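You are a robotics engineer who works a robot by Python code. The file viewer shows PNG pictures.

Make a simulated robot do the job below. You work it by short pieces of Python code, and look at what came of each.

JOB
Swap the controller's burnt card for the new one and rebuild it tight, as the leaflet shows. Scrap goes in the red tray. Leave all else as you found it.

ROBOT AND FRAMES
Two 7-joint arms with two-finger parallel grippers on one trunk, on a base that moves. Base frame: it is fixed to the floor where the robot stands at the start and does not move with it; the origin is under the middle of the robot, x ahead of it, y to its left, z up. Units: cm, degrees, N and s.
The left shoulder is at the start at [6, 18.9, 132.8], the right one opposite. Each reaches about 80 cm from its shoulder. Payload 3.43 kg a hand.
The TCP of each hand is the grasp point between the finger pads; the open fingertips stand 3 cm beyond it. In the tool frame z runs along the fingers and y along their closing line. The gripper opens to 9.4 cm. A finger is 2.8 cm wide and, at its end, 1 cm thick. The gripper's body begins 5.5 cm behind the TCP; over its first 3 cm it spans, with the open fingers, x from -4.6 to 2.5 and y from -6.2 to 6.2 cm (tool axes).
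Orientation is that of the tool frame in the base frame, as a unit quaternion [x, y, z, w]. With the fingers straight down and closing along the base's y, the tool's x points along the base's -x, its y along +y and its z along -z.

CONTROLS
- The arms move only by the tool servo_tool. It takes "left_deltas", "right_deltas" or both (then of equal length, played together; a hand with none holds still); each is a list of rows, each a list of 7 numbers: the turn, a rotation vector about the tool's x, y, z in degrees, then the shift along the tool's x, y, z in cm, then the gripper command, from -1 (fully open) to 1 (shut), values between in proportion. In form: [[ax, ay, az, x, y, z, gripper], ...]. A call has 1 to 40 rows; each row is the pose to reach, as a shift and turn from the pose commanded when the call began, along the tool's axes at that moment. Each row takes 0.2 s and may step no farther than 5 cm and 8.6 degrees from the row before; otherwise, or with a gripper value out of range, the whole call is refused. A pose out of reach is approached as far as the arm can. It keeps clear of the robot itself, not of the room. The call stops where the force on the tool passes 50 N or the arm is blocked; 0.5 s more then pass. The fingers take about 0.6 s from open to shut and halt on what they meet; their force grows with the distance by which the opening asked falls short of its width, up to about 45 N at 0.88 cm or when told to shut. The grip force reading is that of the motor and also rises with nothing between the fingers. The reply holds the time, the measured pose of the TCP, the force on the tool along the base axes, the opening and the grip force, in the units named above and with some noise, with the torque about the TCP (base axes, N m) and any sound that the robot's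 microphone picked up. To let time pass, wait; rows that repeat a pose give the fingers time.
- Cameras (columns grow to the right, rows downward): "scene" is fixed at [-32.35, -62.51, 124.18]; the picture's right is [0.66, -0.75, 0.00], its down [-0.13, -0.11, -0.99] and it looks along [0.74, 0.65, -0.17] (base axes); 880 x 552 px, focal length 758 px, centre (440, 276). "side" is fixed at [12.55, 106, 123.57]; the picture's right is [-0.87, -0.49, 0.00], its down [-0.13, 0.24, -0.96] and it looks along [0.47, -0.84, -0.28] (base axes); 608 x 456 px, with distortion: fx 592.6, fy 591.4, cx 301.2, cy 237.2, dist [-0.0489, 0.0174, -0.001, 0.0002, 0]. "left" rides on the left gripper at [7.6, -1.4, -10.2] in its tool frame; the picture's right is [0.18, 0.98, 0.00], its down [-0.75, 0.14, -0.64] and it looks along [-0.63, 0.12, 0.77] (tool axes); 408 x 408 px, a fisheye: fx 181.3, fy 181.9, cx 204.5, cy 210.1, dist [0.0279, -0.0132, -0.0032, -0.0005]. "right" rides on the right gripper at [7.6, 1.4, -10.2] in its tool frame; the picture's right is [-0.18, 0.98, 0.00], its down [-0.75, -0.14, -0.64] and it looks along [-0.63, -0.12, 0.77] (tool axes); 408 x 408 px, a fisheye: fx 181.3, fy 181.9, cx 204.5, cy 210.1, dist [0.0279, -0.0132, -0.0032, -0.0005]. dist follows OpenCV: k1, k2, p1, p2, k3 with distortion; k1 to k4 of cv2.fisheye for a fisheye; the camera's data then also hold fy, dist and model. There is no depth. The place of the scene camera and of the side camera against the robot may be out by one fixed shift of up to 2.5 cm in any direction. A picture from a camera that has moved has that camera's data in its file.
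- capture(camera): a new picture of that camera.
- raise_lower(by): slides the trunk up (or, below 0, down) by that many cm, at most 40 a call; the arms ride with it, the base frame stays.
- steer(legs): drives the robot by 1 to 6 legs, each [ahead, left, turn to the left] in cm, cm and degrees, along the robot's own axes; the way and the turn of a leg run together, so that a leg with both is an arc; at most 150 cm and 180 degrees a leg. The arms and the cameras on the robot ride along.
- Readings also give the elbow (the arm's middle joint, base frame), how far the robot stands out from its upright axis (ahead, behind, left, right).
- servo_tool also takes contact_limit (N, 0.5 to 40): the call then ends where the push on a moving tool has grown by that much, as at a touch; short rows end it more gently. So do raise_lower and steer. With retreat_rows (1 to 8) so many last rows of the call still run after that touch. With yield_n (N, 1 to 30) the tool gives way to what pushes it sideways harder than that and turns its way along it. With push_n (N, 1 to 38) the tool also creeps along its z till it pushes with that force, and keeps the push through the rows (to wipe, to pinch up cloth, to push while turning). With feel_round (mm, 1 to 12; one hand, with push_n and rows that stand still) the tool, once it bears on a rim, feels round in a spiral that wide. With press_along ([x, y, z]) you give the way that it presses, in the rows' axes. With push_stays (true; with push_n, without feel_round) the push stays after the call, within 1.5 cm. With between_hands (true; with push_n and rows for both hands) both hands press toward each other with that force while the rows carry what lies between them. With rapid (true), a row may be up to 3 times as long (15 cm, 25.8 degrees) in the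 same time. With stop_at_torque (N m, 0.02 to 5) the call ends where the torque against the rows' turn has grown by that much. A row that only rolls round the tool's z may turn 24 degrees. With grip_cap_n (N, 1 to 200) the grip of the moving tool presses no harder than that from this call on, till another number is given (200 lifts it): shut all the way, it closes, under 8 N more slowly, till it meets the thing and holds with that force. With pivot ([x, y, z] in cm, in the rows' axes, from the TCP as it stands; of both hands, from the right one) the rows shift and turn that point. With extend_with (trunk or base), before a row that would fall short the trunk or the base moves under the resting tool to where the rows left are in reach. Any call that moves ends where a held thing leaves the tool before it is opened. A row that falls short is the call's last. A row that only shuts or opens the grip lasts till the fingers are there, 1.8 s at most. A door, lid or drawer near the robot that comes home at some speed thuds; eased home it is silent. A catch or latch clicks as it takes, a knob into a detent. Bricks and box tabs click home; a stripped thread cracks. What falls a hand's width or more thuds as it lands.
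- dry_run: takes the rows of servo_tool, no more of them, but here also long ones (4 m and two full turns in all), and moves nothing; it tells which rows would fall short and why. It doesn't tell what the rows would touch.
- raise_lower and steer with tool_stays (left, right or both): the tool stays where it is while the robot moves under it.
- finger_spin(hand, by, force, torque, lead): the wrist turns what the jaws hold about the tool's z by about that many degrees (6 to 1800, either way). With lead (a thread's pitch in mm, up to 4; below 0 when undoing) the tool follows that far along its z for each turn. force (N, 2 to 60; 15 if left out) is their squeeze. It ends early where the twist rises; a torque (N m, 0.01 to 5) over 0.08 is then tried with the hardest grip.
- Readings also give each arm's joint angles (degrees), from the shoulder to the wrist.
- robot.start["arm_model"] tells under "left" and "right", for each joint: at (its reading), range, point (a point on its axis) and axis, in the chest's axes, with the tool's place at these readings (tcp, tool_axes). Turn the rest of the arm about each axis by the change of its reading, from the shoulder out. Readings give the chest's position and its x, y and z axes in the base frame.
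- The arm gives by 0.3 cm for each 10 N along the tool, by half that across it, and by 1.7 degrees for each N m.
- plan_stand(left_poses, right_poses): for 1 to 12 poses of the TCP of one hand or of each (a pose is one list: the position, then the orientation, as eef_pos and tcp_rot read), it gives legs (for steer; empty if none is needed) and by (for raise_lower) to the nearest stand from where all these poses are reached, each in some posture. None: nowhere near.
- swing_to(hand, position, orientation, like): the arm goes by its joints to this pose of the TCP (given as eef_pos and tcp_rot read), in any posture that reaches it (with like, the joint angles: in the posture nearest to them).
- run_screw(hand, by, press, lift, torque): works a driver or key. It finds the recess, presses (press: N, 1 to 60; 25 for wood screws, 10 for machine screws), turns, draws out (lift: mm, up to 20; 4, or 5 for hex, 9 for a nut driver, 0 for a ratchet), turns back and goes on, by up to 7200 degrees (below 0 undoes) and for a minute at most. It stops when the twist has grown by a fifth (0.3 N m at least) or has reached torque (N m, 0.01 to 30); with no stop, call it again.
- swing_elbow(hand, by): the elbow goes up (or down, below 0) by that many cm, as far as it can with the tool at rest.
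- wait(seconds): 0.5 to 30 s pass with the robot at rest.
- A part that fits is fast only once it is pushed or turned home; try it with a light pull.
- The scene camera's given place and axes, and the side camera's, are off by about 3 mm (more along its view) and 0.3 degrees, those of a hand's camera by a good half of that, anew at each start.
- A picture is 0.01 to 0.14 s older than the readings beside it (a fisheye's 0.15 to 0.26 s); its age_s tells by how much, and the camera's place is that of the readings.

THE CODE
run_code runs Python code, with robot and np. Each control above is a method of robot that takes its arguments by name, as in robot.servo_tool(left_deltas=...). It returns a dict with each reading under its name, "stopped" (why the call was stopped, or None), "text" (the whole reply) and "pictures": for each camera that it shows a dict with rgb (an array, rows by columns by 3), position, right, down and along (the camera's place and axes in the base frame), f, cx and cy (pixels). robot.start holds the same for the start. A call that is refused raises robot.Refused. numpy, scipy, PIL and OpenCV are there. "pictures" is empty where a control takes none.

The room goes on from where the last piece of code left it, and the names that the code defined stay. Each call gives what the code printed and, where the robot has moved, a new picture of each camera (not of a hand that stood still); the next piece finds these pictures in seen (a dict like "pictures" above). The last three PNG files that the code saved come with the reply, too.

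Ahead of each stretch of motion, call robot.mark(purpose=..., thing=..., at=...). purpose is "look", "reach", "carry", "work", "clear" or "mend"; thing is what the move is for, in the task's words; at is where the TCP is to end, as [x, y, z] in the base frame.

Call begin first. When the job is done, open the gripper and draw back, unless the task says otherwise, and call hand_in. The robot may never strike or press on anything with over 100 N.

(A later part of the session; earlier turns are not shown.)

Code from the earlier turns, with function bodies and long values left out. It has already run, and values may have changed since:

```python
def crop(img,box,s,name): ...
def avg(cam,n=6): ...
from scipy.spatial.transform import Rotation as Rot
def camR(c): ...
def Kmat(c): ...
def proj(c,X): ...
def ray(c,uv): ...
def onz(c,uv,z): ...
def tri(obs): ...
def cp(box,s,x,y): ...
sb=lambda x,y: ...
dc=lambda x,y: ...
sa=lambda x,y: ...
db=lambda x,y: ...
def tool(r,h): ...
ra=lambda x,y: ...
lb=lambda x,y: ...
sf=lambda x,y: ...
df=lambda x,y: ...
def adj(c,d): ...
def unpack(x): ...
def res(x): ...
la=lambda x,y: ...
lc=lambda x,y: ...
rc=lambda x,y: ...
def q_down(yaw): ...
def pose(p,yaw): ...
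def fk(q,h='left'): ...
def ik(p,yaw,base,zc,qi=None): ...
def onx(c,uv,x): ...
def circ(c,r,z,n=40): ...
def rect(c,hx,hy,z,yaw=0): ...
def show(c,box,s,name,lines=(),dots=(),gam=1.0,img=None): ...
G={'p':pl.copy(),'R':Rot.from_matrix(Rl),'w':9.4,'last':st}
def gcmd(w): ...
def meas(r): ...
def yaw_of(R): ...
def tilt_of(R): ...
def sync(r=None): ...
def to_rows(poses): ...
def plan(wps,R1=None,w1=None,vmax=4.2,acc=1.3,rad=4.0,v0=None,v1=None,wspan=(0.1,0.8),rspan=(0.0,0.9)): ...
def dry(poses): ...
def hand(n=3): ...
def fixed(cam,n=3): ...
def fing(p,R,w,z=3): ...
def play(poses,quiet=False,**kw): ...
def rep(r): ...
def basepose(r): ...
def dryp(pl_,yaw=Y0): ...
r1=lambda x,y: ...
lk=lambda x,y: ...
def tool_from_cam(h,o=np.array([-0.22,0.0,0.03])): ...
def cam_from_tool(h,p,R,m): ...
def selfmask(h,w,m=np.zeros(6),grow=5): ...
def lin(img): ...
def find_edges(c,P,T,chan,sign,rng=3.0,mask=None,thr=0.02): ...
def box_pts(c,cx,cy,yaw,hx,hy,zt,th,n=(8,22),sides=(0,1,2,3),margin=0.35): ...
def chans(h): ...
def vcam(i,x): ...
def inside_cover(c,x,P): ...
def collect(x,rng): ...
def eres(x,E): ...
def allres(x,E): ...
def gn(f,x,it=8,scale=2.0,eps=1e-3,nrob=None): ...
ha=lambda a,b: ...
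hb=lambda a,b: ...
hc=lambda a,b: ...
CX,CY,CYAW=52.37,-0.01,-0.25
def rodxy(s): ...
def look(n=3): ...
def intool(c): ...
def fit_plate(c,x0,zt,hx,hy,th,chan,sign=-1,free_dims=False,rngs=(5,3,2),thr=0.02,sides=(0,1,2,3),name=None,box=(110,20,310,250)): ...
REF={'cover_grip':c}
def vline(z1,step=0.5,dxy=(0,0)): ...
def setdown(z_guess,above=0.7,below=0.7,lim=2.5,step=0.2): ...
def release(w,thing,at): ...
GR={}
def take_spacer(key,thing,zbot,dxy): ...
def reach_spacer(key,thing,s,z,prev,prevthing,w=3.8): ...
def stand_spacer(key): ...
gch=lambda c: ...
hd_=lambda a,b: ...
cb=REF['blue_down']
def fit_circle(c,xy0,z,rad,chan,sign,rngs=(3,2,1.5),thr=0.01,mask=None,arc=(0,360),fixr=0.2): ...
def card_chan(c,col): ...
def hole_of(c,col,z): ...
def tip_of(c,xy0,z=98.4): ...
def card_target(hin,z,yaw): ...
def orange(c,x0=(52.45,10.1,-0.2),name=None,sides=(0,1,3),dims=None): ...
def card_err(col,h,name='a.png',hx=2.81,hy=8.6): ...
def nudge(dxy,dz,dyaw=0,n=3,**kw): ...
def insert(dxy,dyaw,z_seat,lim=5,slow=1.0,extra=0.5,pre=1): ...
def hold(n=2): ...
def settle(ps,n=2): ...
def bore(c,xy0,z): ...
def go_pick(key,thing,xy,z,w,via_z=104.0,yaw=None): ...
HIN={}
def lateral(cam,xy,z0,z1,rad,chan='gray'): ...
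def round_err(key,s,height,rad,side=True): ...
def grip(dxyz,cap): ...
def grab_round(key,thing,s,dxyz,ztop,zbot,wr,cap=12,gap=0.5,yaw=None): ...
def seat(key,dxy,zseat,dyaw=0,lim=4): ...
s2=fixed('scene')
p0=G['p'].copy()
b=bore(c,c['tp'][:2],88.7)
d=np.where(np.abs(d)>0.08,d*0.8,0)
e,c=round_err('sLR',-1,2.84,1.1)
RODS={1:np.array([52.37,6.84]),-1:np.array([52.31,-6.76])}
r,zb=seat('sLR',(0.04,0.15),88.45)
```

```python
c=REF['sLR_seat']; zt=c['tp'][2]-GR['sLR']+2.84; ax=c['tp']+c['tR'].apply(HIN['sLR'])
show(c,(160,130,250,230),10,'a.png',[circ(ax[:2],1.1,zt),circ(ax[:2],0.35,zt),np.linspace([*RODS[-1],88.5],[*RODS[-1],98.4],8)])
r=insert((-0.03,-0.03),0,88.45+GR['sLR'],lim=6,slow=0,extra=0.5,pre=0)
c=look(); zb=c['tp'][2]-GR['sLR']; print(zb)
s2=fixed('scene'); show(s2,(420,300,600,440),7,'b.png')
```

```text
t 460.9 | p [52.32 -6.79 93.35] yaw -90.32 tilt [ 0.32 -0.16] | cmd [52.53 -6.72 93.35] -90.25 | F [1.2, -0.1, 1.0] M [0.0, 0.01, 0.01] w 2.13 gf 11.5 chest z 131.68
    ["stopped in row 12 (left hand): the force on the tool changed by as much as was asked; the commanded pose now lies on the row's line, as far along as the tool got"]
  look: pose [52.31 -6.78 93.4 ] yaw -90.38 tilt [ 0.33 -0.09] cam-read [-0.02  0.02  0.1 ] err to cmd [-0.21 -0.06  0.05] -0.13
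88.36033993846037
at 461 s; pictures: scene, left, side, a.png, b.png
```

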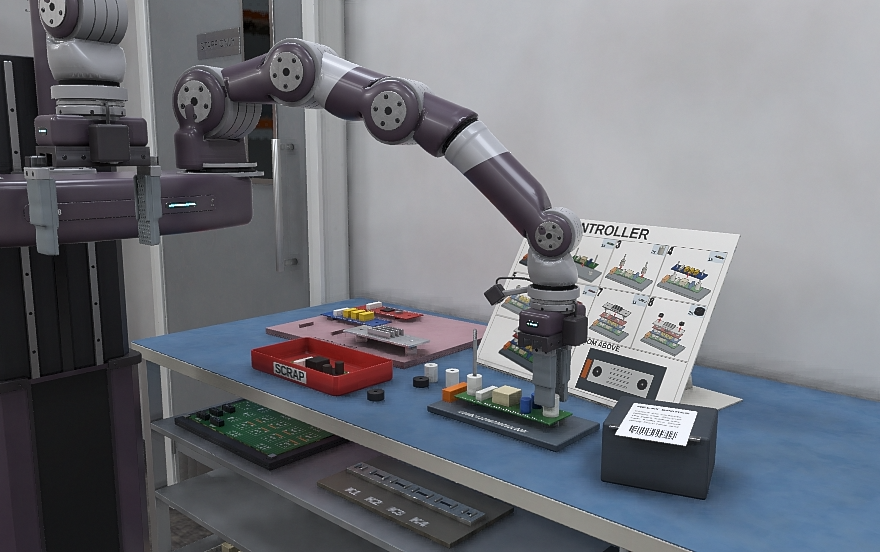

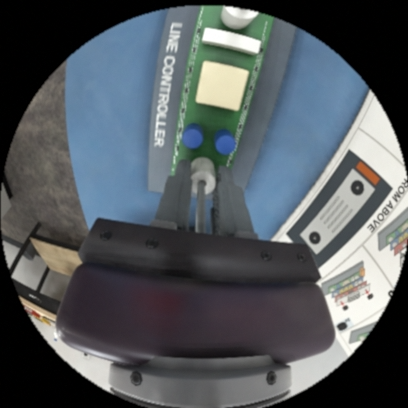

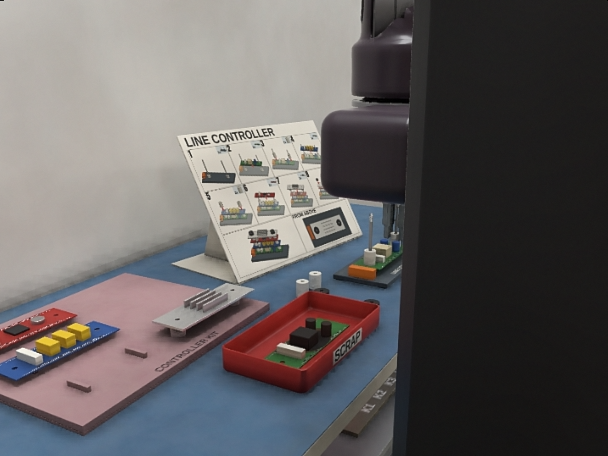

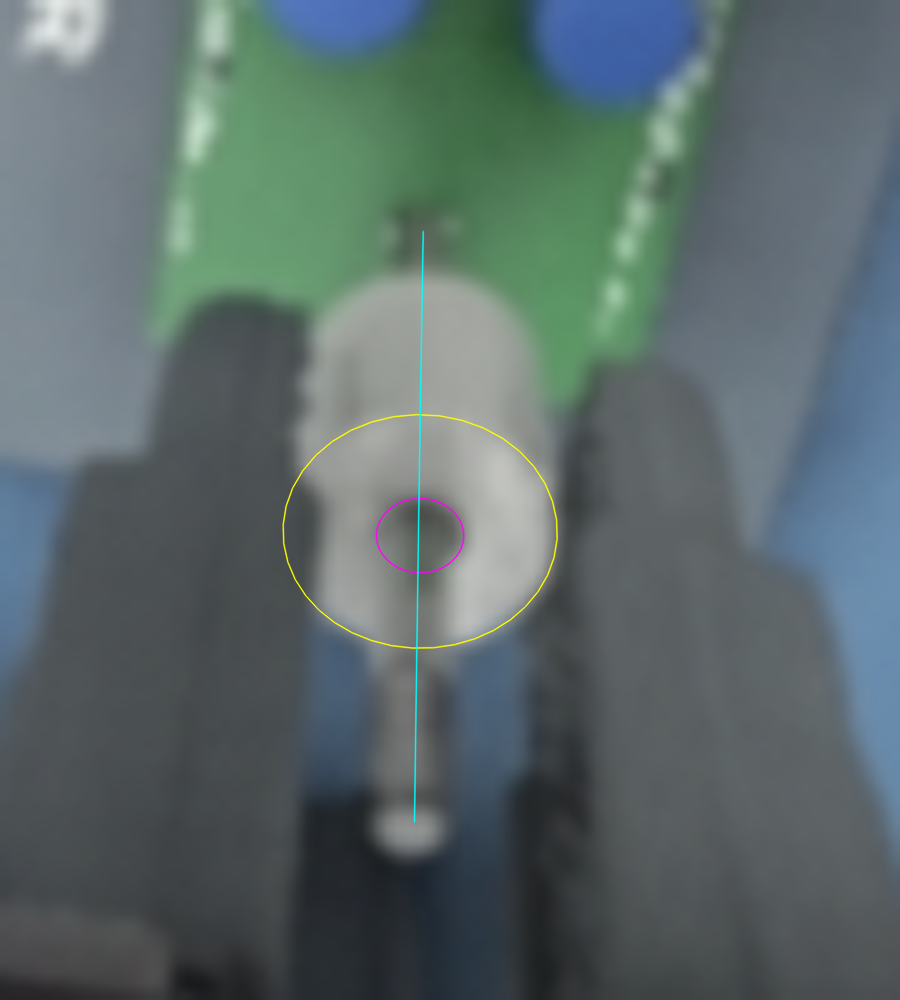

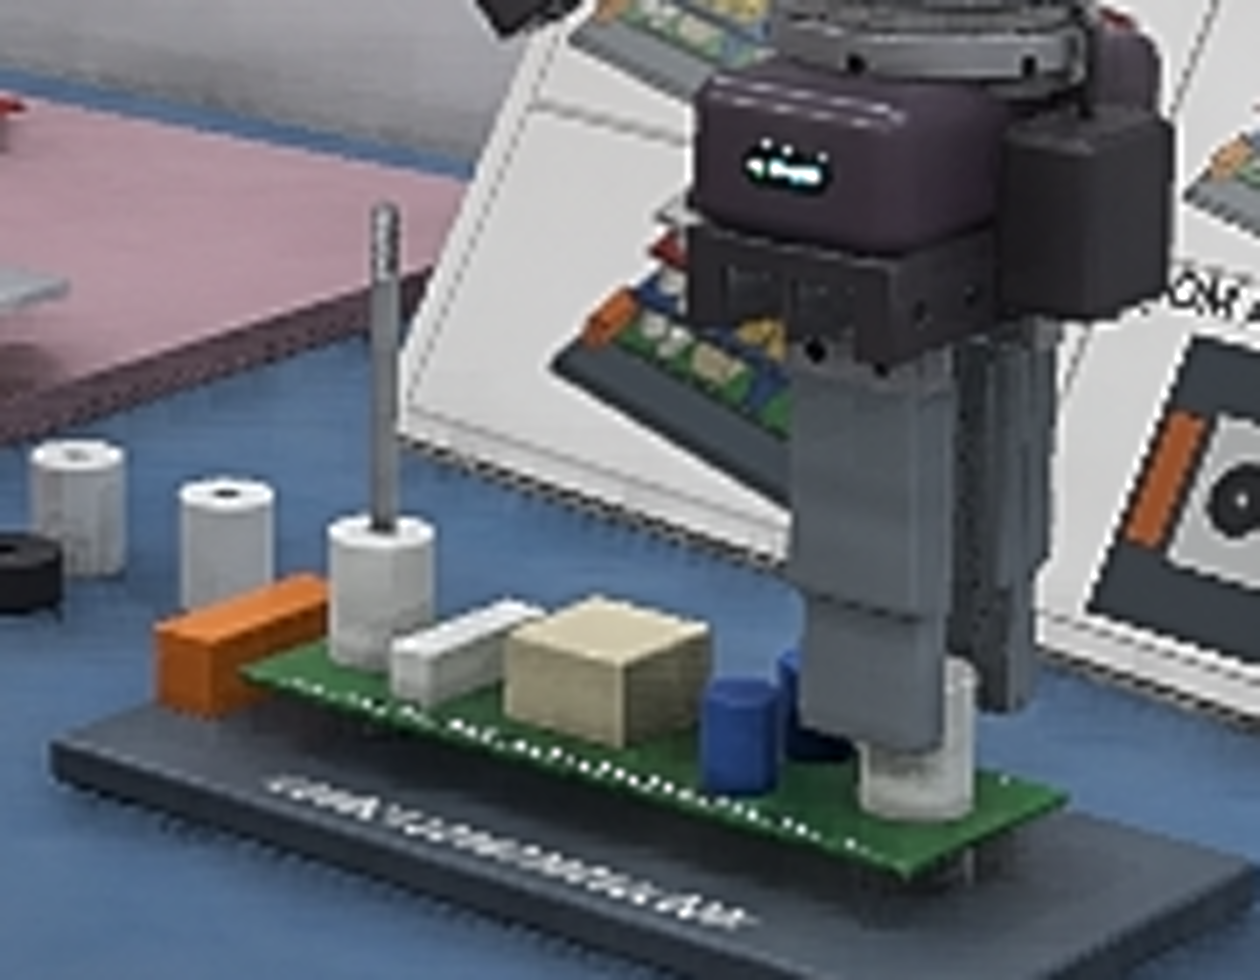

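```python
RODS={1:np.array([52.37,6.82]),-1:np.array([52.29,-6.79])}
p0=G['p'].copy(); release(3.8,'lower right spacer',[p0[0],p0[1],103])
def go_card(key,thing,xy,z,yaw,w=7.1):
    p0=G['p'].copy(); t=np.array([xy[0],xy[1],z])+[0.08,0.05,0.0]
    robot.mark(purpose='reach',thing=thing,at=list(map(float,t)))
    ps=plan([[p0[0],p0[1],104],[59,21,103.5],[t[0],t[1],97.5],t],q_down(yaw),w,rad=[2.5,9,4],v1=(2.5,0.6),acc=1.1,wspan=(0.3,0.7))
    rr=dry(ps); assert 'every row' in rr['text']
    r=play(settle(ps,1)); c=look(); REF[key+'_pick']=c; return c
cb=REF['new_open']; xb=fit_plate(cb,[76.1,59.2,-0.2],88.15,2.81,8.6,0.16,card_chan(cb,'blue'),thr=0.01)
assert np.abs(xb[:2]-[76.1,59.2]).max()<0.4
c=go_card('blue','blue card',xb[:2],90.68,-90.35)
xb=fit_plate(c,xb[:3],88.15,2.81,8.6,0.16,card_chan(c,'blue'),thr=0.01,name='a.png')
s2=fixed('scene'); show(s2,(420,300,600,440),7,'b.png')
```

```text
t 461.6 | p [52.48 -6.8  93.5 ] yaw -90.32 tilt [ 0.16 -0.  ] | cmd [52.53 -6.72 93.35] -90.25 | F [-0.5, 0.2, -0.4] M [0.04, 0.01, -0.03] w 3.83 gf 0.1 chest z 131.69
  plate [75.94 59.26  0.    2.81  8.6 ] sd [0.01 0.01 0.15 0.01 0.  ] n 41 med res 0.08 px
every row is in reach
t 468.2 | p [75.84 59.25 90.71] yaw -90.32 tilt [0. 0.] | cmd [76.02 59.31 90.68] -90.35 | F [0.2, 0.2, 0.8] M [-0.01, 0.02, -0.03] w 7.05 gf 0.1 chest z 131.69
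  look: pose [75.92 59.2  90.67] yaw -90.39 tilt [0.04 0.  ] cam-read [ 0.16 -0.09 -0.08] err to cmd [-0.1  -0.11 -0.01] -0.04
  plate [75.94 59.07 -0.09  2.82  8.6 ] sd [0.   0.01 0.05 0.   0.  ] n 68 med res 0.14 px
at 468 s; pictures: scene, left, side, a.png, b.png
```

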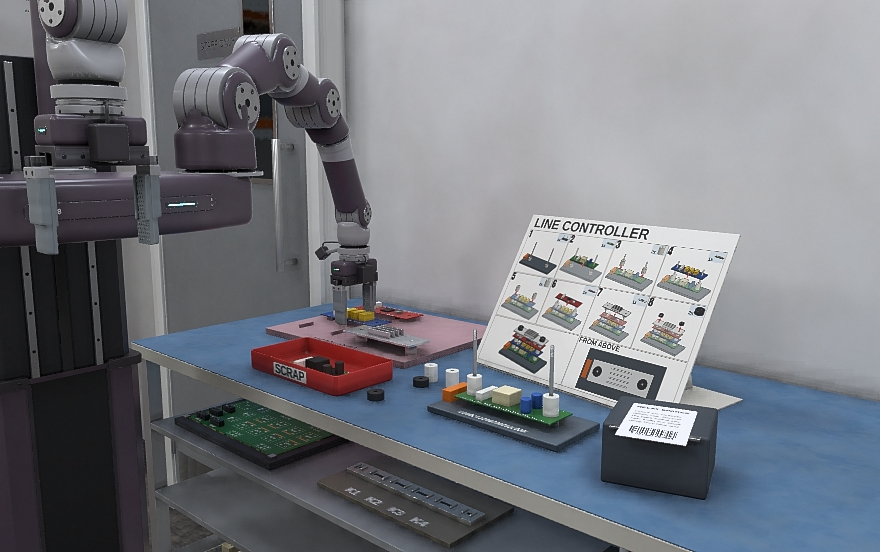

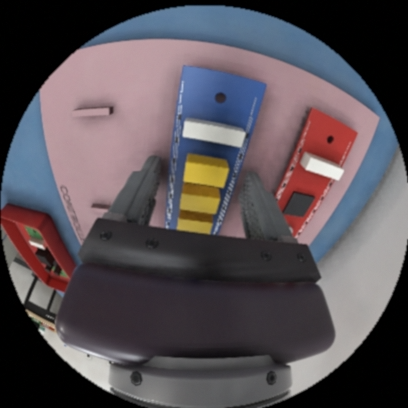

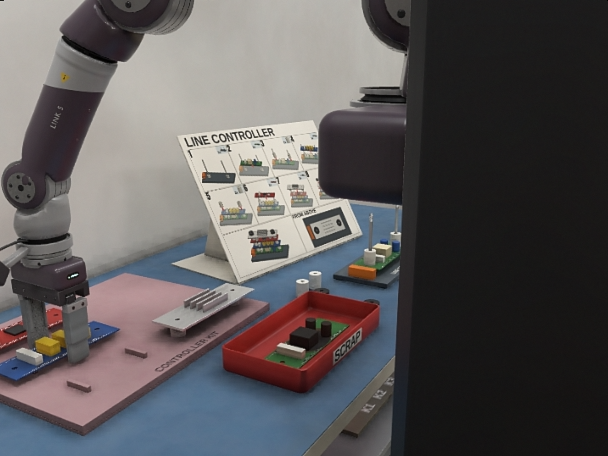

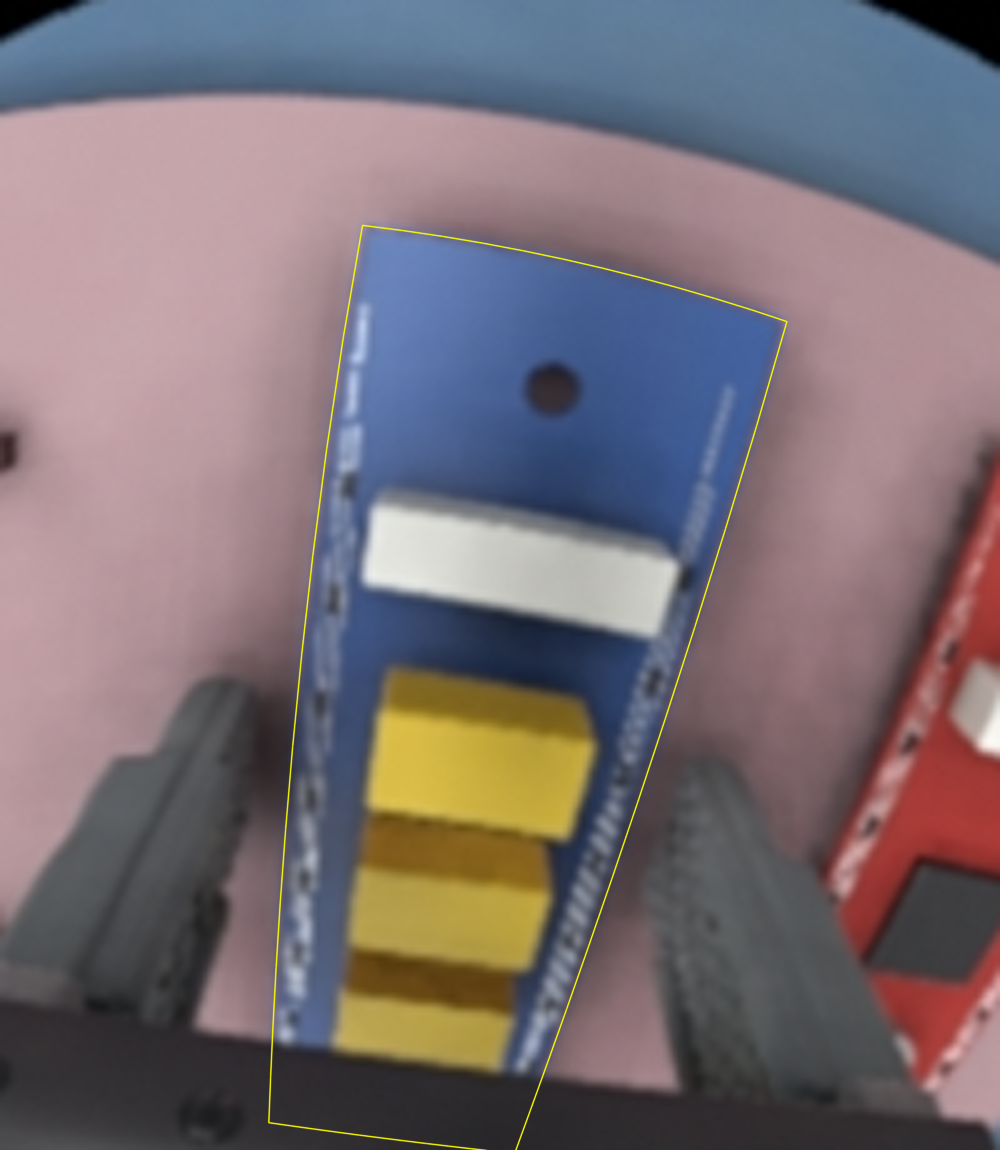

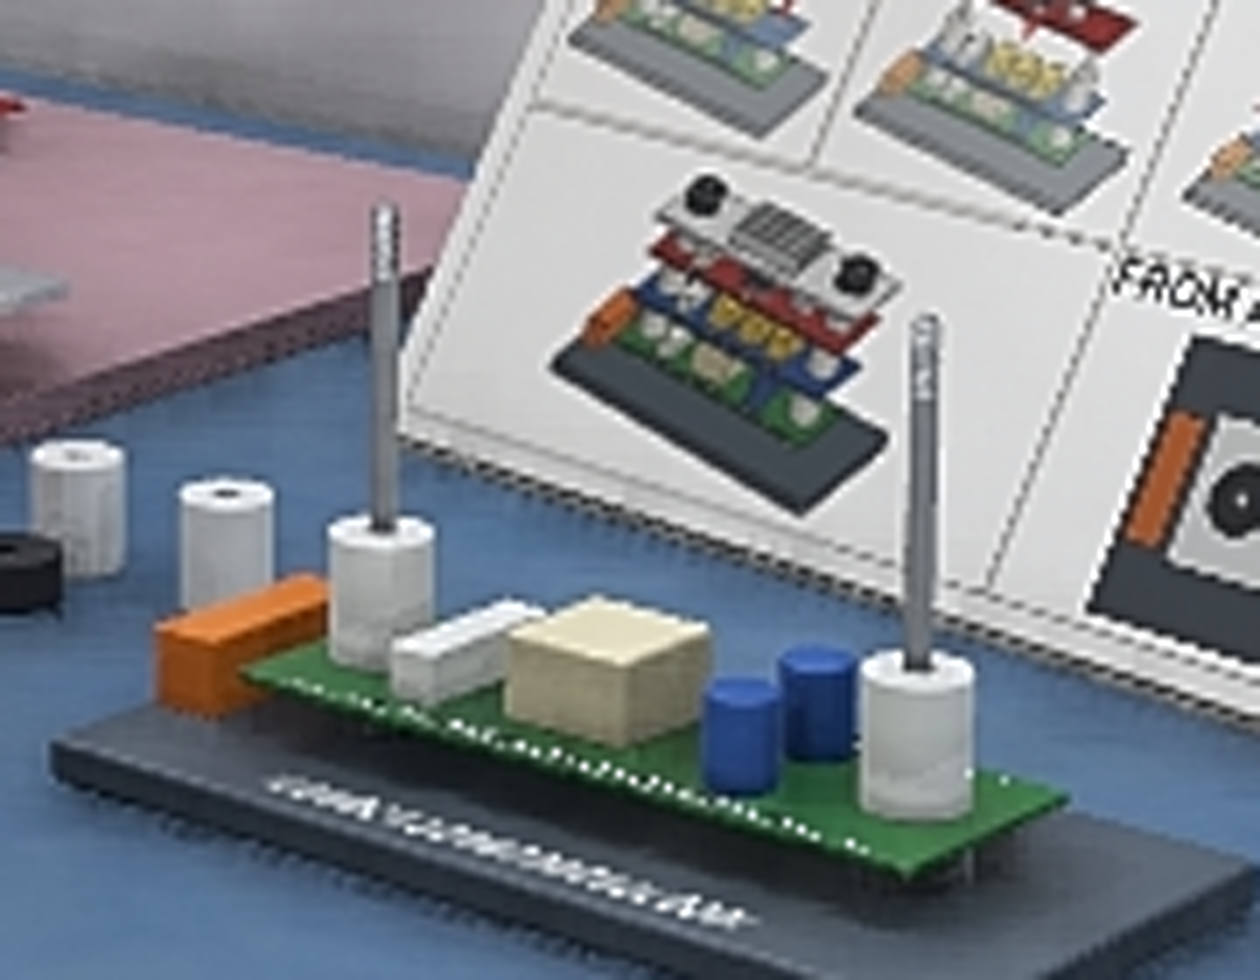

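```python
def grab_card(key,thing,col,ztop,dxyz,below=0.16,hx=2.81,hy=8.6,gap=0.45,wr=(5.3,5.9),via=True):
    robot.mark(purpose='carry',thing=thing,at=[CX,CY,95.0])
    r=grip(np.array(dxyz,float),14); assert wr[0]<r['left_grip_width']<wr[1]
    c=look(); REF[key+'_regrip']=c; GR[key]=h=c['tp'][2]-ztop
    ho=hole_of(c,col,ztop); xn=fit_plate(c,[ho[0],ho[1]-6.8,yaw_of(c['tR'])+90.3],ztop,hx,hy,0.16,card_chan(c,col),thr=0.01)
    hin=c['tR'].inv().apply(np.r_[ho[:2],ztop]-c['tp']); yin=xn[2]-(yaw_of(c['tR'])+90); HIN[key]=hin; print('  hole in tool',hin,'yaw in tool %.2f'%yin)
    zoff=c['tp'][2]-G['p'][2]
    t,R=card_target(hin,98.45+gap+below+h,-90-0.2-yin+0.05); t=t+[0.21,0.02,-zoff-0.05]; p0=G['p'].copy(); zv=t[2]+2.3
    ps=plan([[p0[0],p0[1],p0[2]+8],[60,25,zv],[t[0],t[1],zv],t],R,0.0,rad=[3.5,8,1.8],vmax=4.0,acc=1.0,v0=(1.0,0.6),v1=(2.3,0.45),rspan=(0.2,0.7))
    ps=settle(ps,2); print(len(ps)); rr=dry(ps); assert 'every row' in rr['text']
    return play(ps)
r=grab_card('blue','blue card','blue',88.15,[0,-0.08,0])
e,yw,c=card_err('blue',GR['blue']); REF['blue_hover']=c
```

```text
t 469.9 | p [76.   59.1  90.43] yaw -90.32 tilt [ 0.16 -0.32] | cmd [76.02 59.23 90.68] -90.35 | F [0.0, 0.1, 0.4] M [0.0, -0.01, 0.03] w 5.53 gf 12.5 chest z 131.69
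  look: pose [76.05 59.12 90.5 ] yaw -90.32 tilt [ 0.24 -0.28] cam-read [0.09 0.04 0.14] err to cmd [ 0.03 -0.11 -0.18] 0.03
  plate [76.07 59.19  0.1   2.81  8.6 ] sd [0.01 0.01 0.06 0.   0.  ] n 48 med res 0.13 px
  hole in tool [ 6.89 -0.04  2.32] yaw in tool 0.42
30
every row is in reach
t 476.6 | p [ 52.33  -0.03 101.6 ] yaw -90.32 tilt [ 0.24 -0.08] | cmd [ 52.55  -0.12 101.54] -90.57 | F [0.0, 1.2, -0.6] M [0.01, 0.01, 0.01] w 5.53 gf 12.8 chest z 131.43
  look: pose [ 52.37  -0.08 101.51] yaw -90.35 tilt [ 0.21 -0.11] cam-read [ 0.08 -0.1  -0.18] err to cmd [-0.18  0.03 -0.03] 0.22
  plate [52.36  0.   -0.18  2.79  8.6 ] sd [0.01 0.01 0.11 0.01 0.  ] n 37 med res 0.13 px
  hole [52.38  6.8   0.34] tip [52.36  6.9 ] need [-0.02  0.1 ] card yaw -0.18 card top 99.16
at 477 s; pictures: scene, left, side, a.png
```

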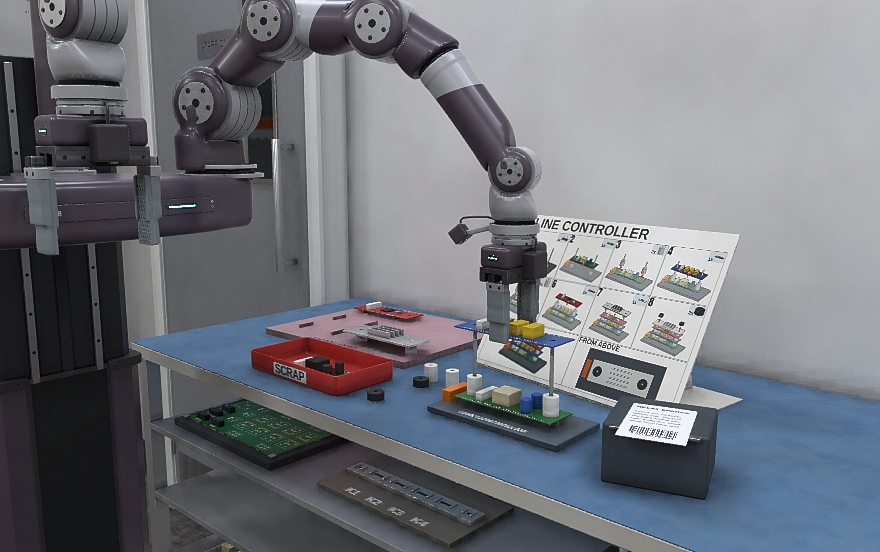

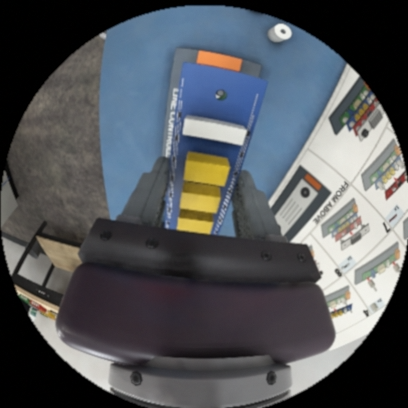

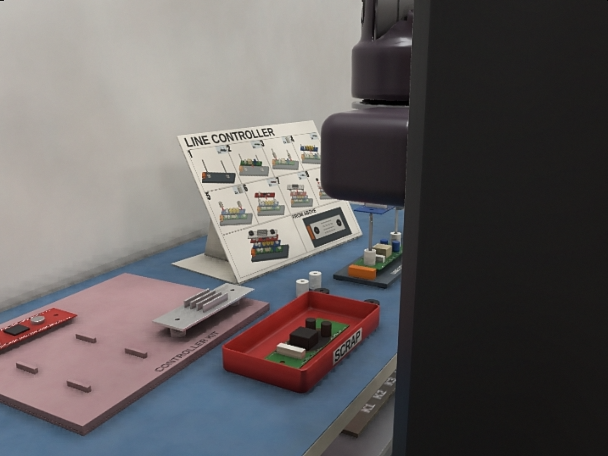

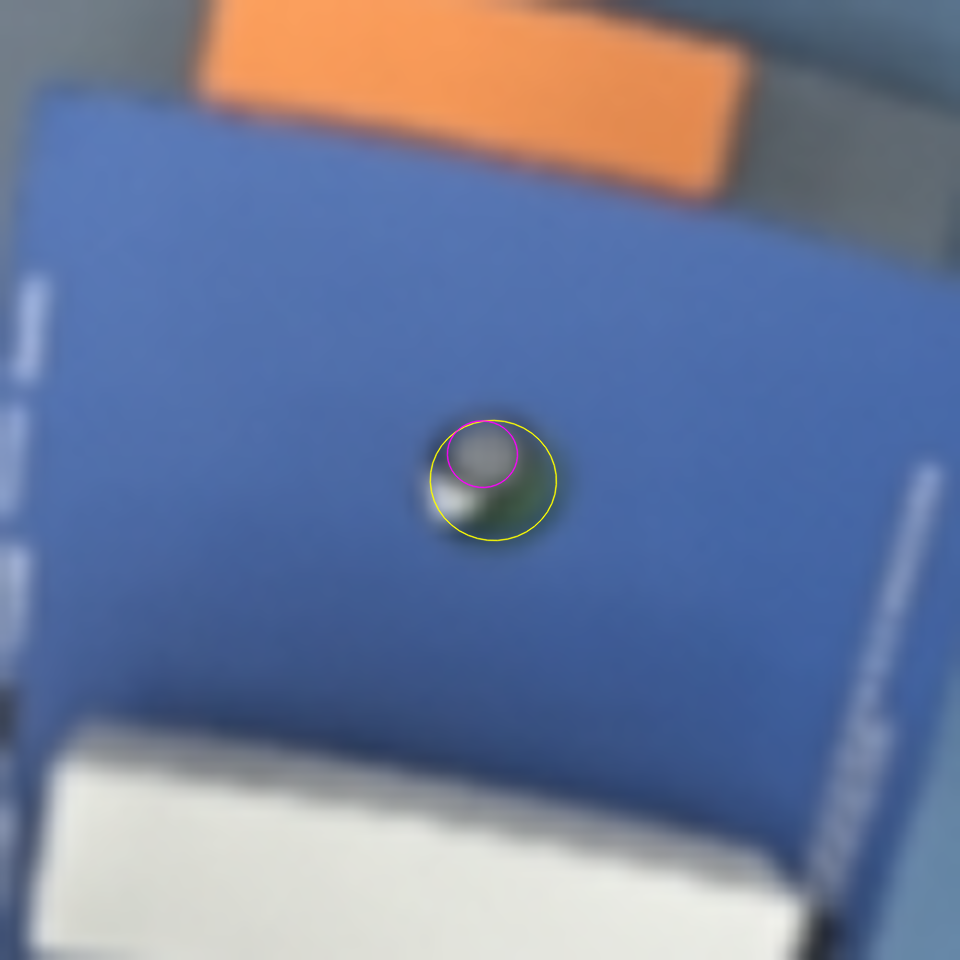

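```python
r,zt=seat('blue',(-0.02,0.03),91.5,dyaw=-0.1,lim=6)
s2=fixed('scene'); show(s2,(420,300,600,440),7,'a.png',[rect([CX,CY],2.8,8.6,91.5,CYAW)])
```

```text
t 479.6 | p [52.34 -0.06 99.35] yaw -90.81 tilt [ 0.08 -0.08] | cmd [52.53 -0.09 99.35] -90.67 | F [0.1, -1.0, -0.1] M [0.0, 0.01, -0.03] w 5.53 gf 12.4 chest z 131.48
    ["stopped in row 13 (left hand): the force on the tool changed by as much as was asked; the commanded pose now lies on the row's line, as far along as the tool got"]
  look: pose [52.34 -0.07 99.38] yaw -90.86 tilt [ 0.1  -0.06] cam-read [-0.01 -0.03  0.07] err to cmd [-0.19  0.01  0.03] -0.19
  bottom/top now 97.03 (seat 91.50)
at 480 s; pictures: scene, left, side, a.png
```

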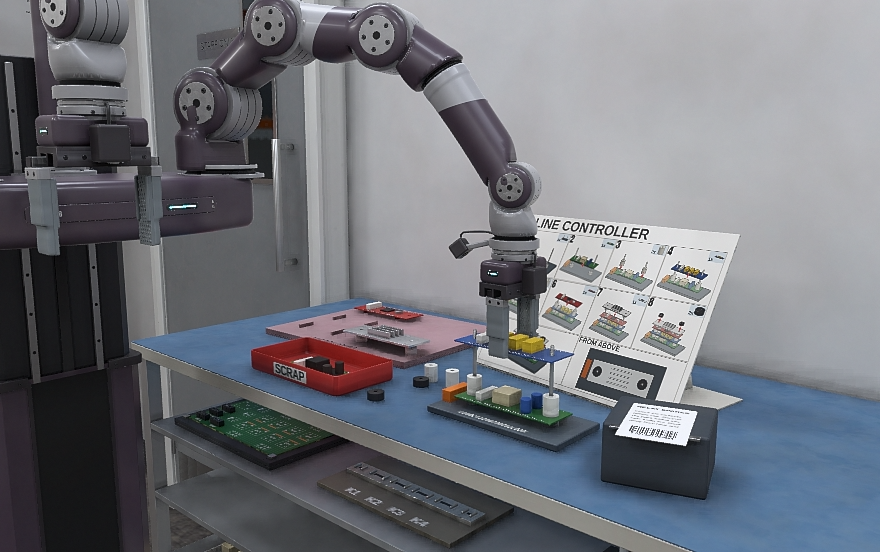

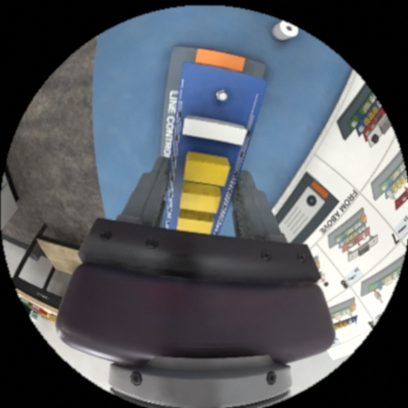

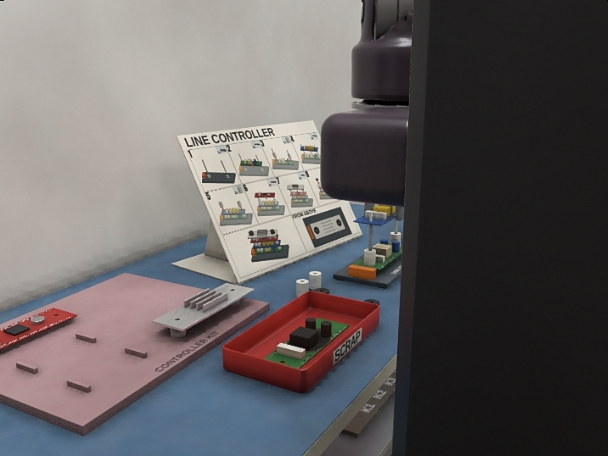

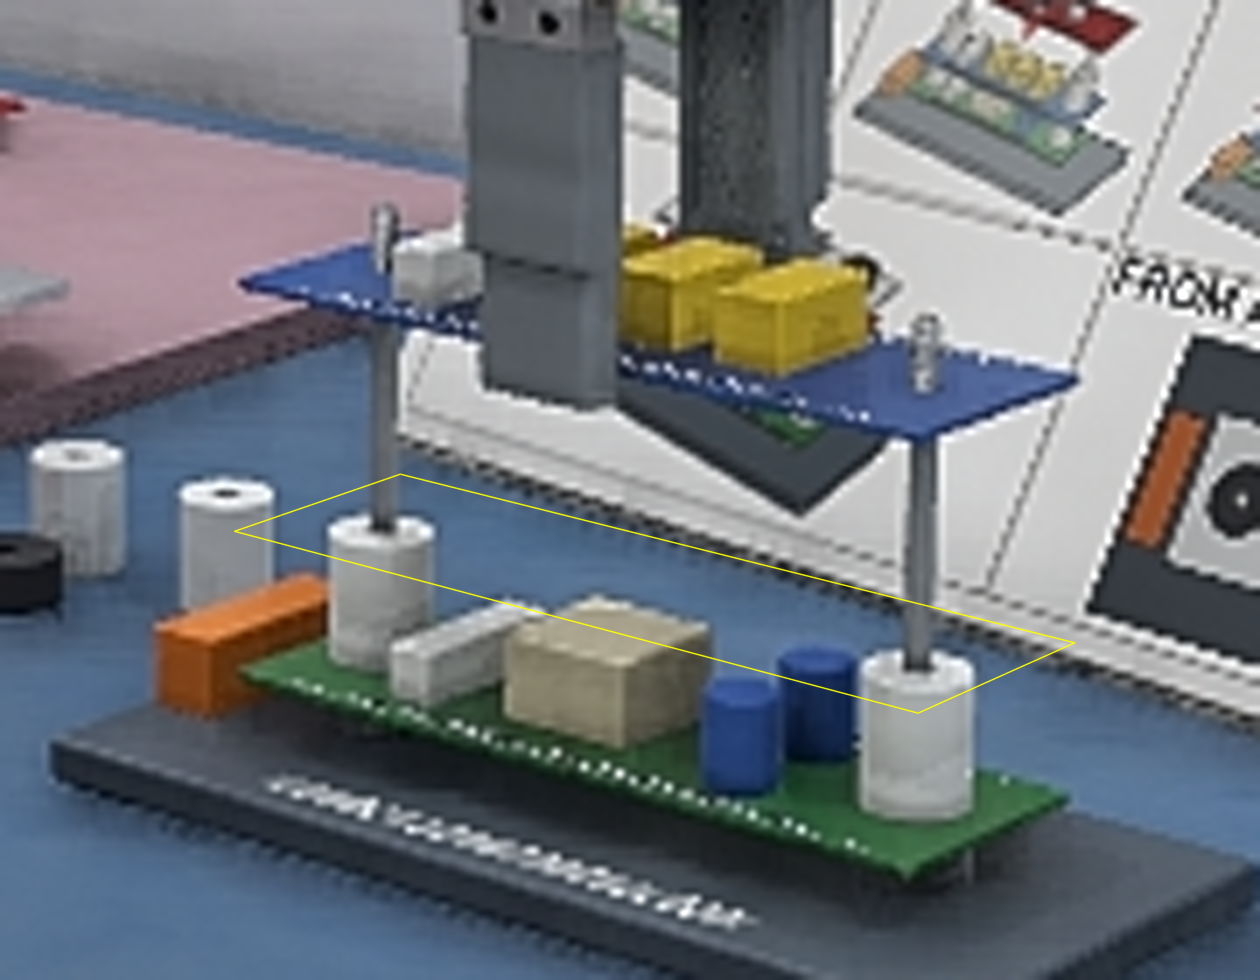

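```python
c=REF['blue_seat']; z=c['tp'][2]-GR['blue']; hp=c['tp']+c['tR'].apply(HIN['blue']); o=orange(c); print(hp,o[:2]+[-0.02,-3.6])
show(c,(180,55,260,135),12,'a.png',[circ(hp,0.35,z),circ(o[:2]+[-0.02,-3.6],0.2,98.4)])
```

```text
[52.41  6.81 97.06] [52.35  6.82]
at 480 s; pictures: a.png
```

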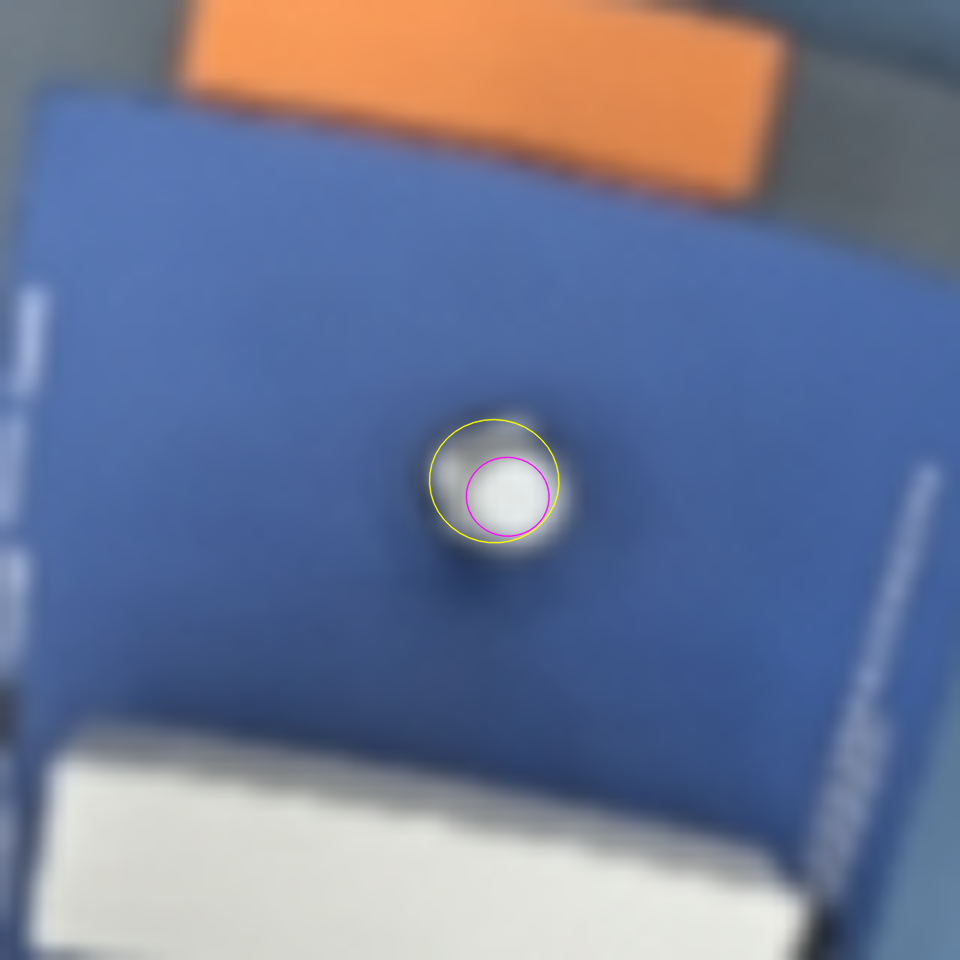

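```python
def insert(dxy,dyaw,z_seat,lim=6,slow=1.0,extra=0.5,pre=1,vtop=0.36):
    p0=G['p']+[dxy[0],dxy[1],0]; R=Rot.from_euler('z',dyaw,degrees=True)*G['R']; ps=[(p0.copy(),R,G['w'])]*pre; z=p0[2]; v=0.1
    while z>z_seat-extra:
        v=min(v+0.05,0.16 if p0[2]-z<slow else vtop,max(0.18,0.18+0.15*(z-z_seat-0.6))); z-=v
        ps.append((np.array([p0[0],p0[1],z]),R,G['w']))
    assert len(ps)<=40,len(ps)
    return play(ps,contact_limit=lim)
r=insert((-0.01,0.0),0.2,91.5+GR['blue'],lim=8,slow=0,pre=0)
c=look(); zt=c['tp'][2]-GR['blue']; print(zt)
s2=fixed('scene'); show(s2,(420,300,600,440),7,'a.png',[rect([CX,CY],2.8,8.6,91.5,CYAW)])
cc=REF['sLR_pick']
for k,g in (('sUL',(58.95,21.5)),('sUR',(58.95,16.7))): print(k,bore(REF['sLL_pick'],g,88.7),bore(REF['sLL_seat'],g,88.7))
print('nutR',bore(REF['sLL_pick'],(55.6,20.5),87.25),'nutL',bore(REF['sLL_pick'],(45.95,21.5),87.25))
```

```text
t 484.9 | p [52.37 -0.22 93.88] yaw -90.40 tilt [ 0.16 -0.  ] | cmd [52.52 -0.09 93.88] -90.47 | F [-0.7, 0.4, 0.6] M [0.06, 0.04, -0.03] w 5.53 gf 12.1 chest z 131.39
    ["stopped in row 23 (left hand): the force on the tool changed by as much as was asked; the commanded pose now lies on the row's line, as far along as the tool got"]
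  look: pose [52.35 -0.16 93.88] yaw -90.40 tilt [ 0.12 -0.06] cam-read [-0.04  0.11  0.01] err to cmd [-0.17 -0.08  0.  ] 0.06
91.53330013975017
  circle: few edges 0
sUL [58.78 21.56  0.31] [59.17 22.23  0.36]
sUR [58.77 16.83  0.3 ] [58.82 16.74  0.31]
nutR [55.45 20.72  0.32] nutL [45.86 21.37  0.33]
at 485 s; pictures: scene, left, side, a.png
```

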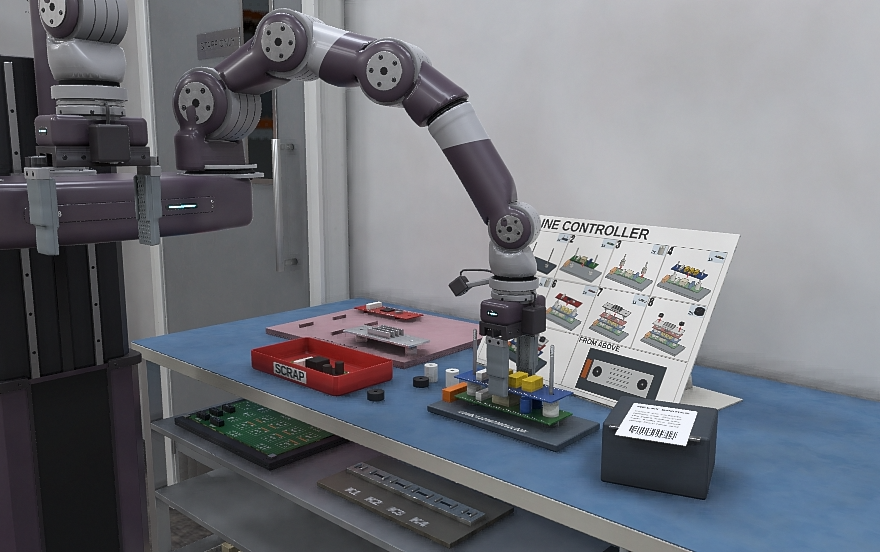

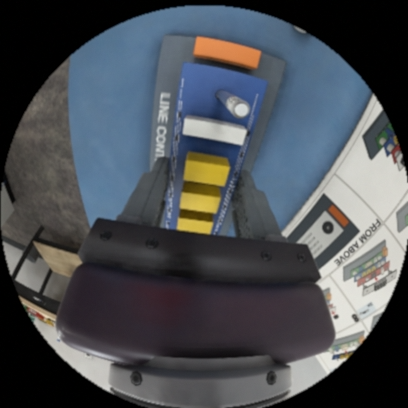

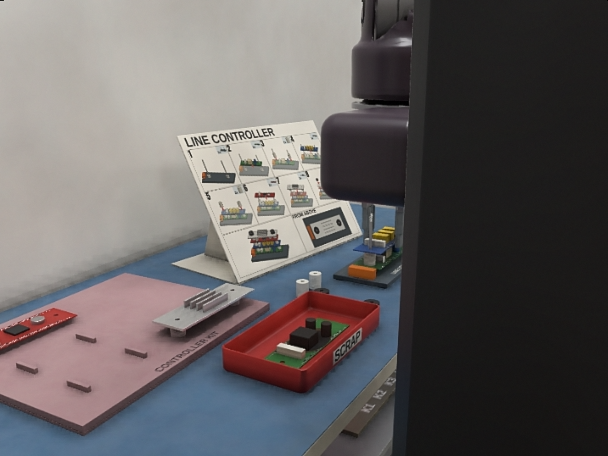

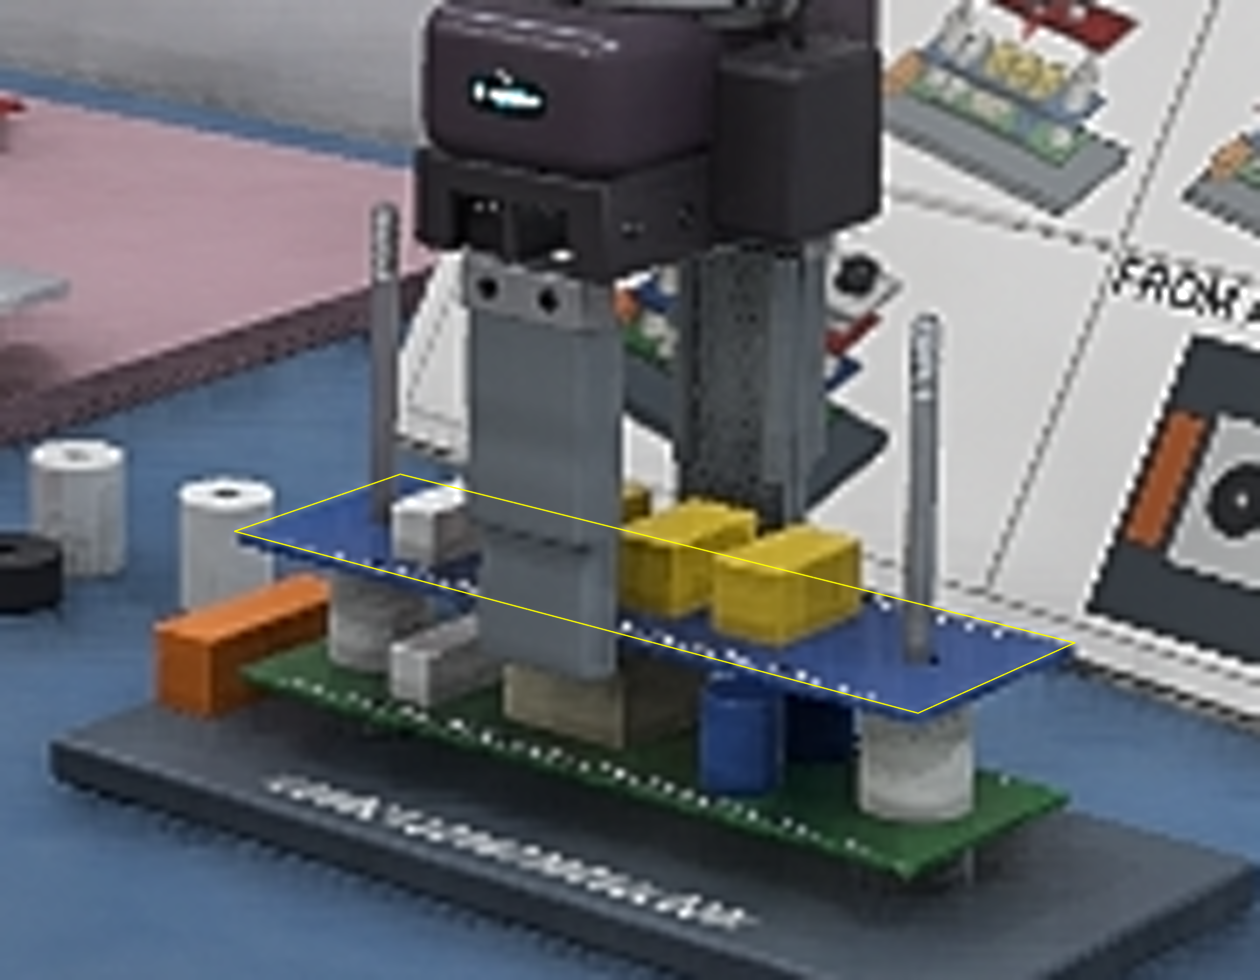

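```python
p0=G['p'].copy(); release(7.0,'blue card',[p0[0],p0[1],103])
c=go_pick('sUR','upper right spacer',(58.92,16.76),90.85,3.8)
b=bore(c,c['tp'][:2],88.7); d=np.r_[b[:2]-c['tp'][:2],90.8-c['tp'][2]]; print(b,d); assert np.abs(d).max()<0.5
d=np.where(np.abs(d)>0.1,d*0.8,0)
r=grab_round('sUR','upper right spacer',-1,d,88.7,85.86,(2.0,2.4))
e,c=round_err('sUR',-1,2.84,1.1)
```

```text
t 485.5 | p [52.25 -0.15 93.73] yaw -90.40 tilt [0.   0.16] | cmd [52.52 -0.09 93.88] -90.47 | F [-0.5, -0.4, 0.8] M [0.0, 0.01, 0.02] w 7.05 gf 0.1 chest z 131.4
t 489.0 | p [58.9  16.72 90.65] yaw -90.40 tilt [0.   0.16] | cmd [59.02 16.78 90.8 ] -90.25 | F [-0.1, 0.1, 0.1] M [0.0, 0.01, 0.02] w 4.06 gf 0.1 chest z 131.44
  look: pose [58.9  16.75 90.73] yaw -90.44 tilt [-0.01  0.1 ] cam-read [-0.01  0.05  0.15] err to cmd [-0.12 -0.03 -0.07] -0.19
[58.91 16.88  0.31] [0.02 0.13 0.07]
t 491.0 | p [58.84 16.87 90.68] yaw -90.40 tilt [ 0.16 -0.  ] | cmd [59.02 16.88 90.8 ] -90.25 | F [-0.1, -0.3, -0.2] M [-0.01, 0.0, 0.01] w 2.13 gf 8.4 chest z 131.44
  look: pose [58.91 16.88 90.72] yaw -90.41 tilt [ 0.12 -0.02] cam-read [0.15 0.01 0.08] err to cmd [-0.11 -0.01 -0.08] -0.16
  in tool [-0.08  0.    2.02] h 4.86
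t 495.3 | p [ 52.33  -6.83 103.91] yaw -90.40 tilt [ 0.16 -0.  ] | cmd [ 52.49  -6.71 103.89] -90.25 | F [0.0, 0.5, 0.1] M [-0.04, -0.05, 0.01] w 2.13 gf 8.2 chest z 131.4
  look: pose [ 52.32  -6.78 103.88] yaw -90.47 tilt [ 0.18 -0.01] cam-read [-0.02  0.1  -0.05] err to cmd [-0.17 -0.07 -0.01] -0.22
  in tool [-0.08  0.    2.02] bottom at [52.34 -6.86 99.02] need (readings) [-0.05  0.07]
  scene: part [-0.07  1.1 ] rod [-0.04  0.28] need along [ 0.54 -0.84] -0.05 by readings -0.08
at 495 s; pictures: scene, left, side, b.png, a.png
```

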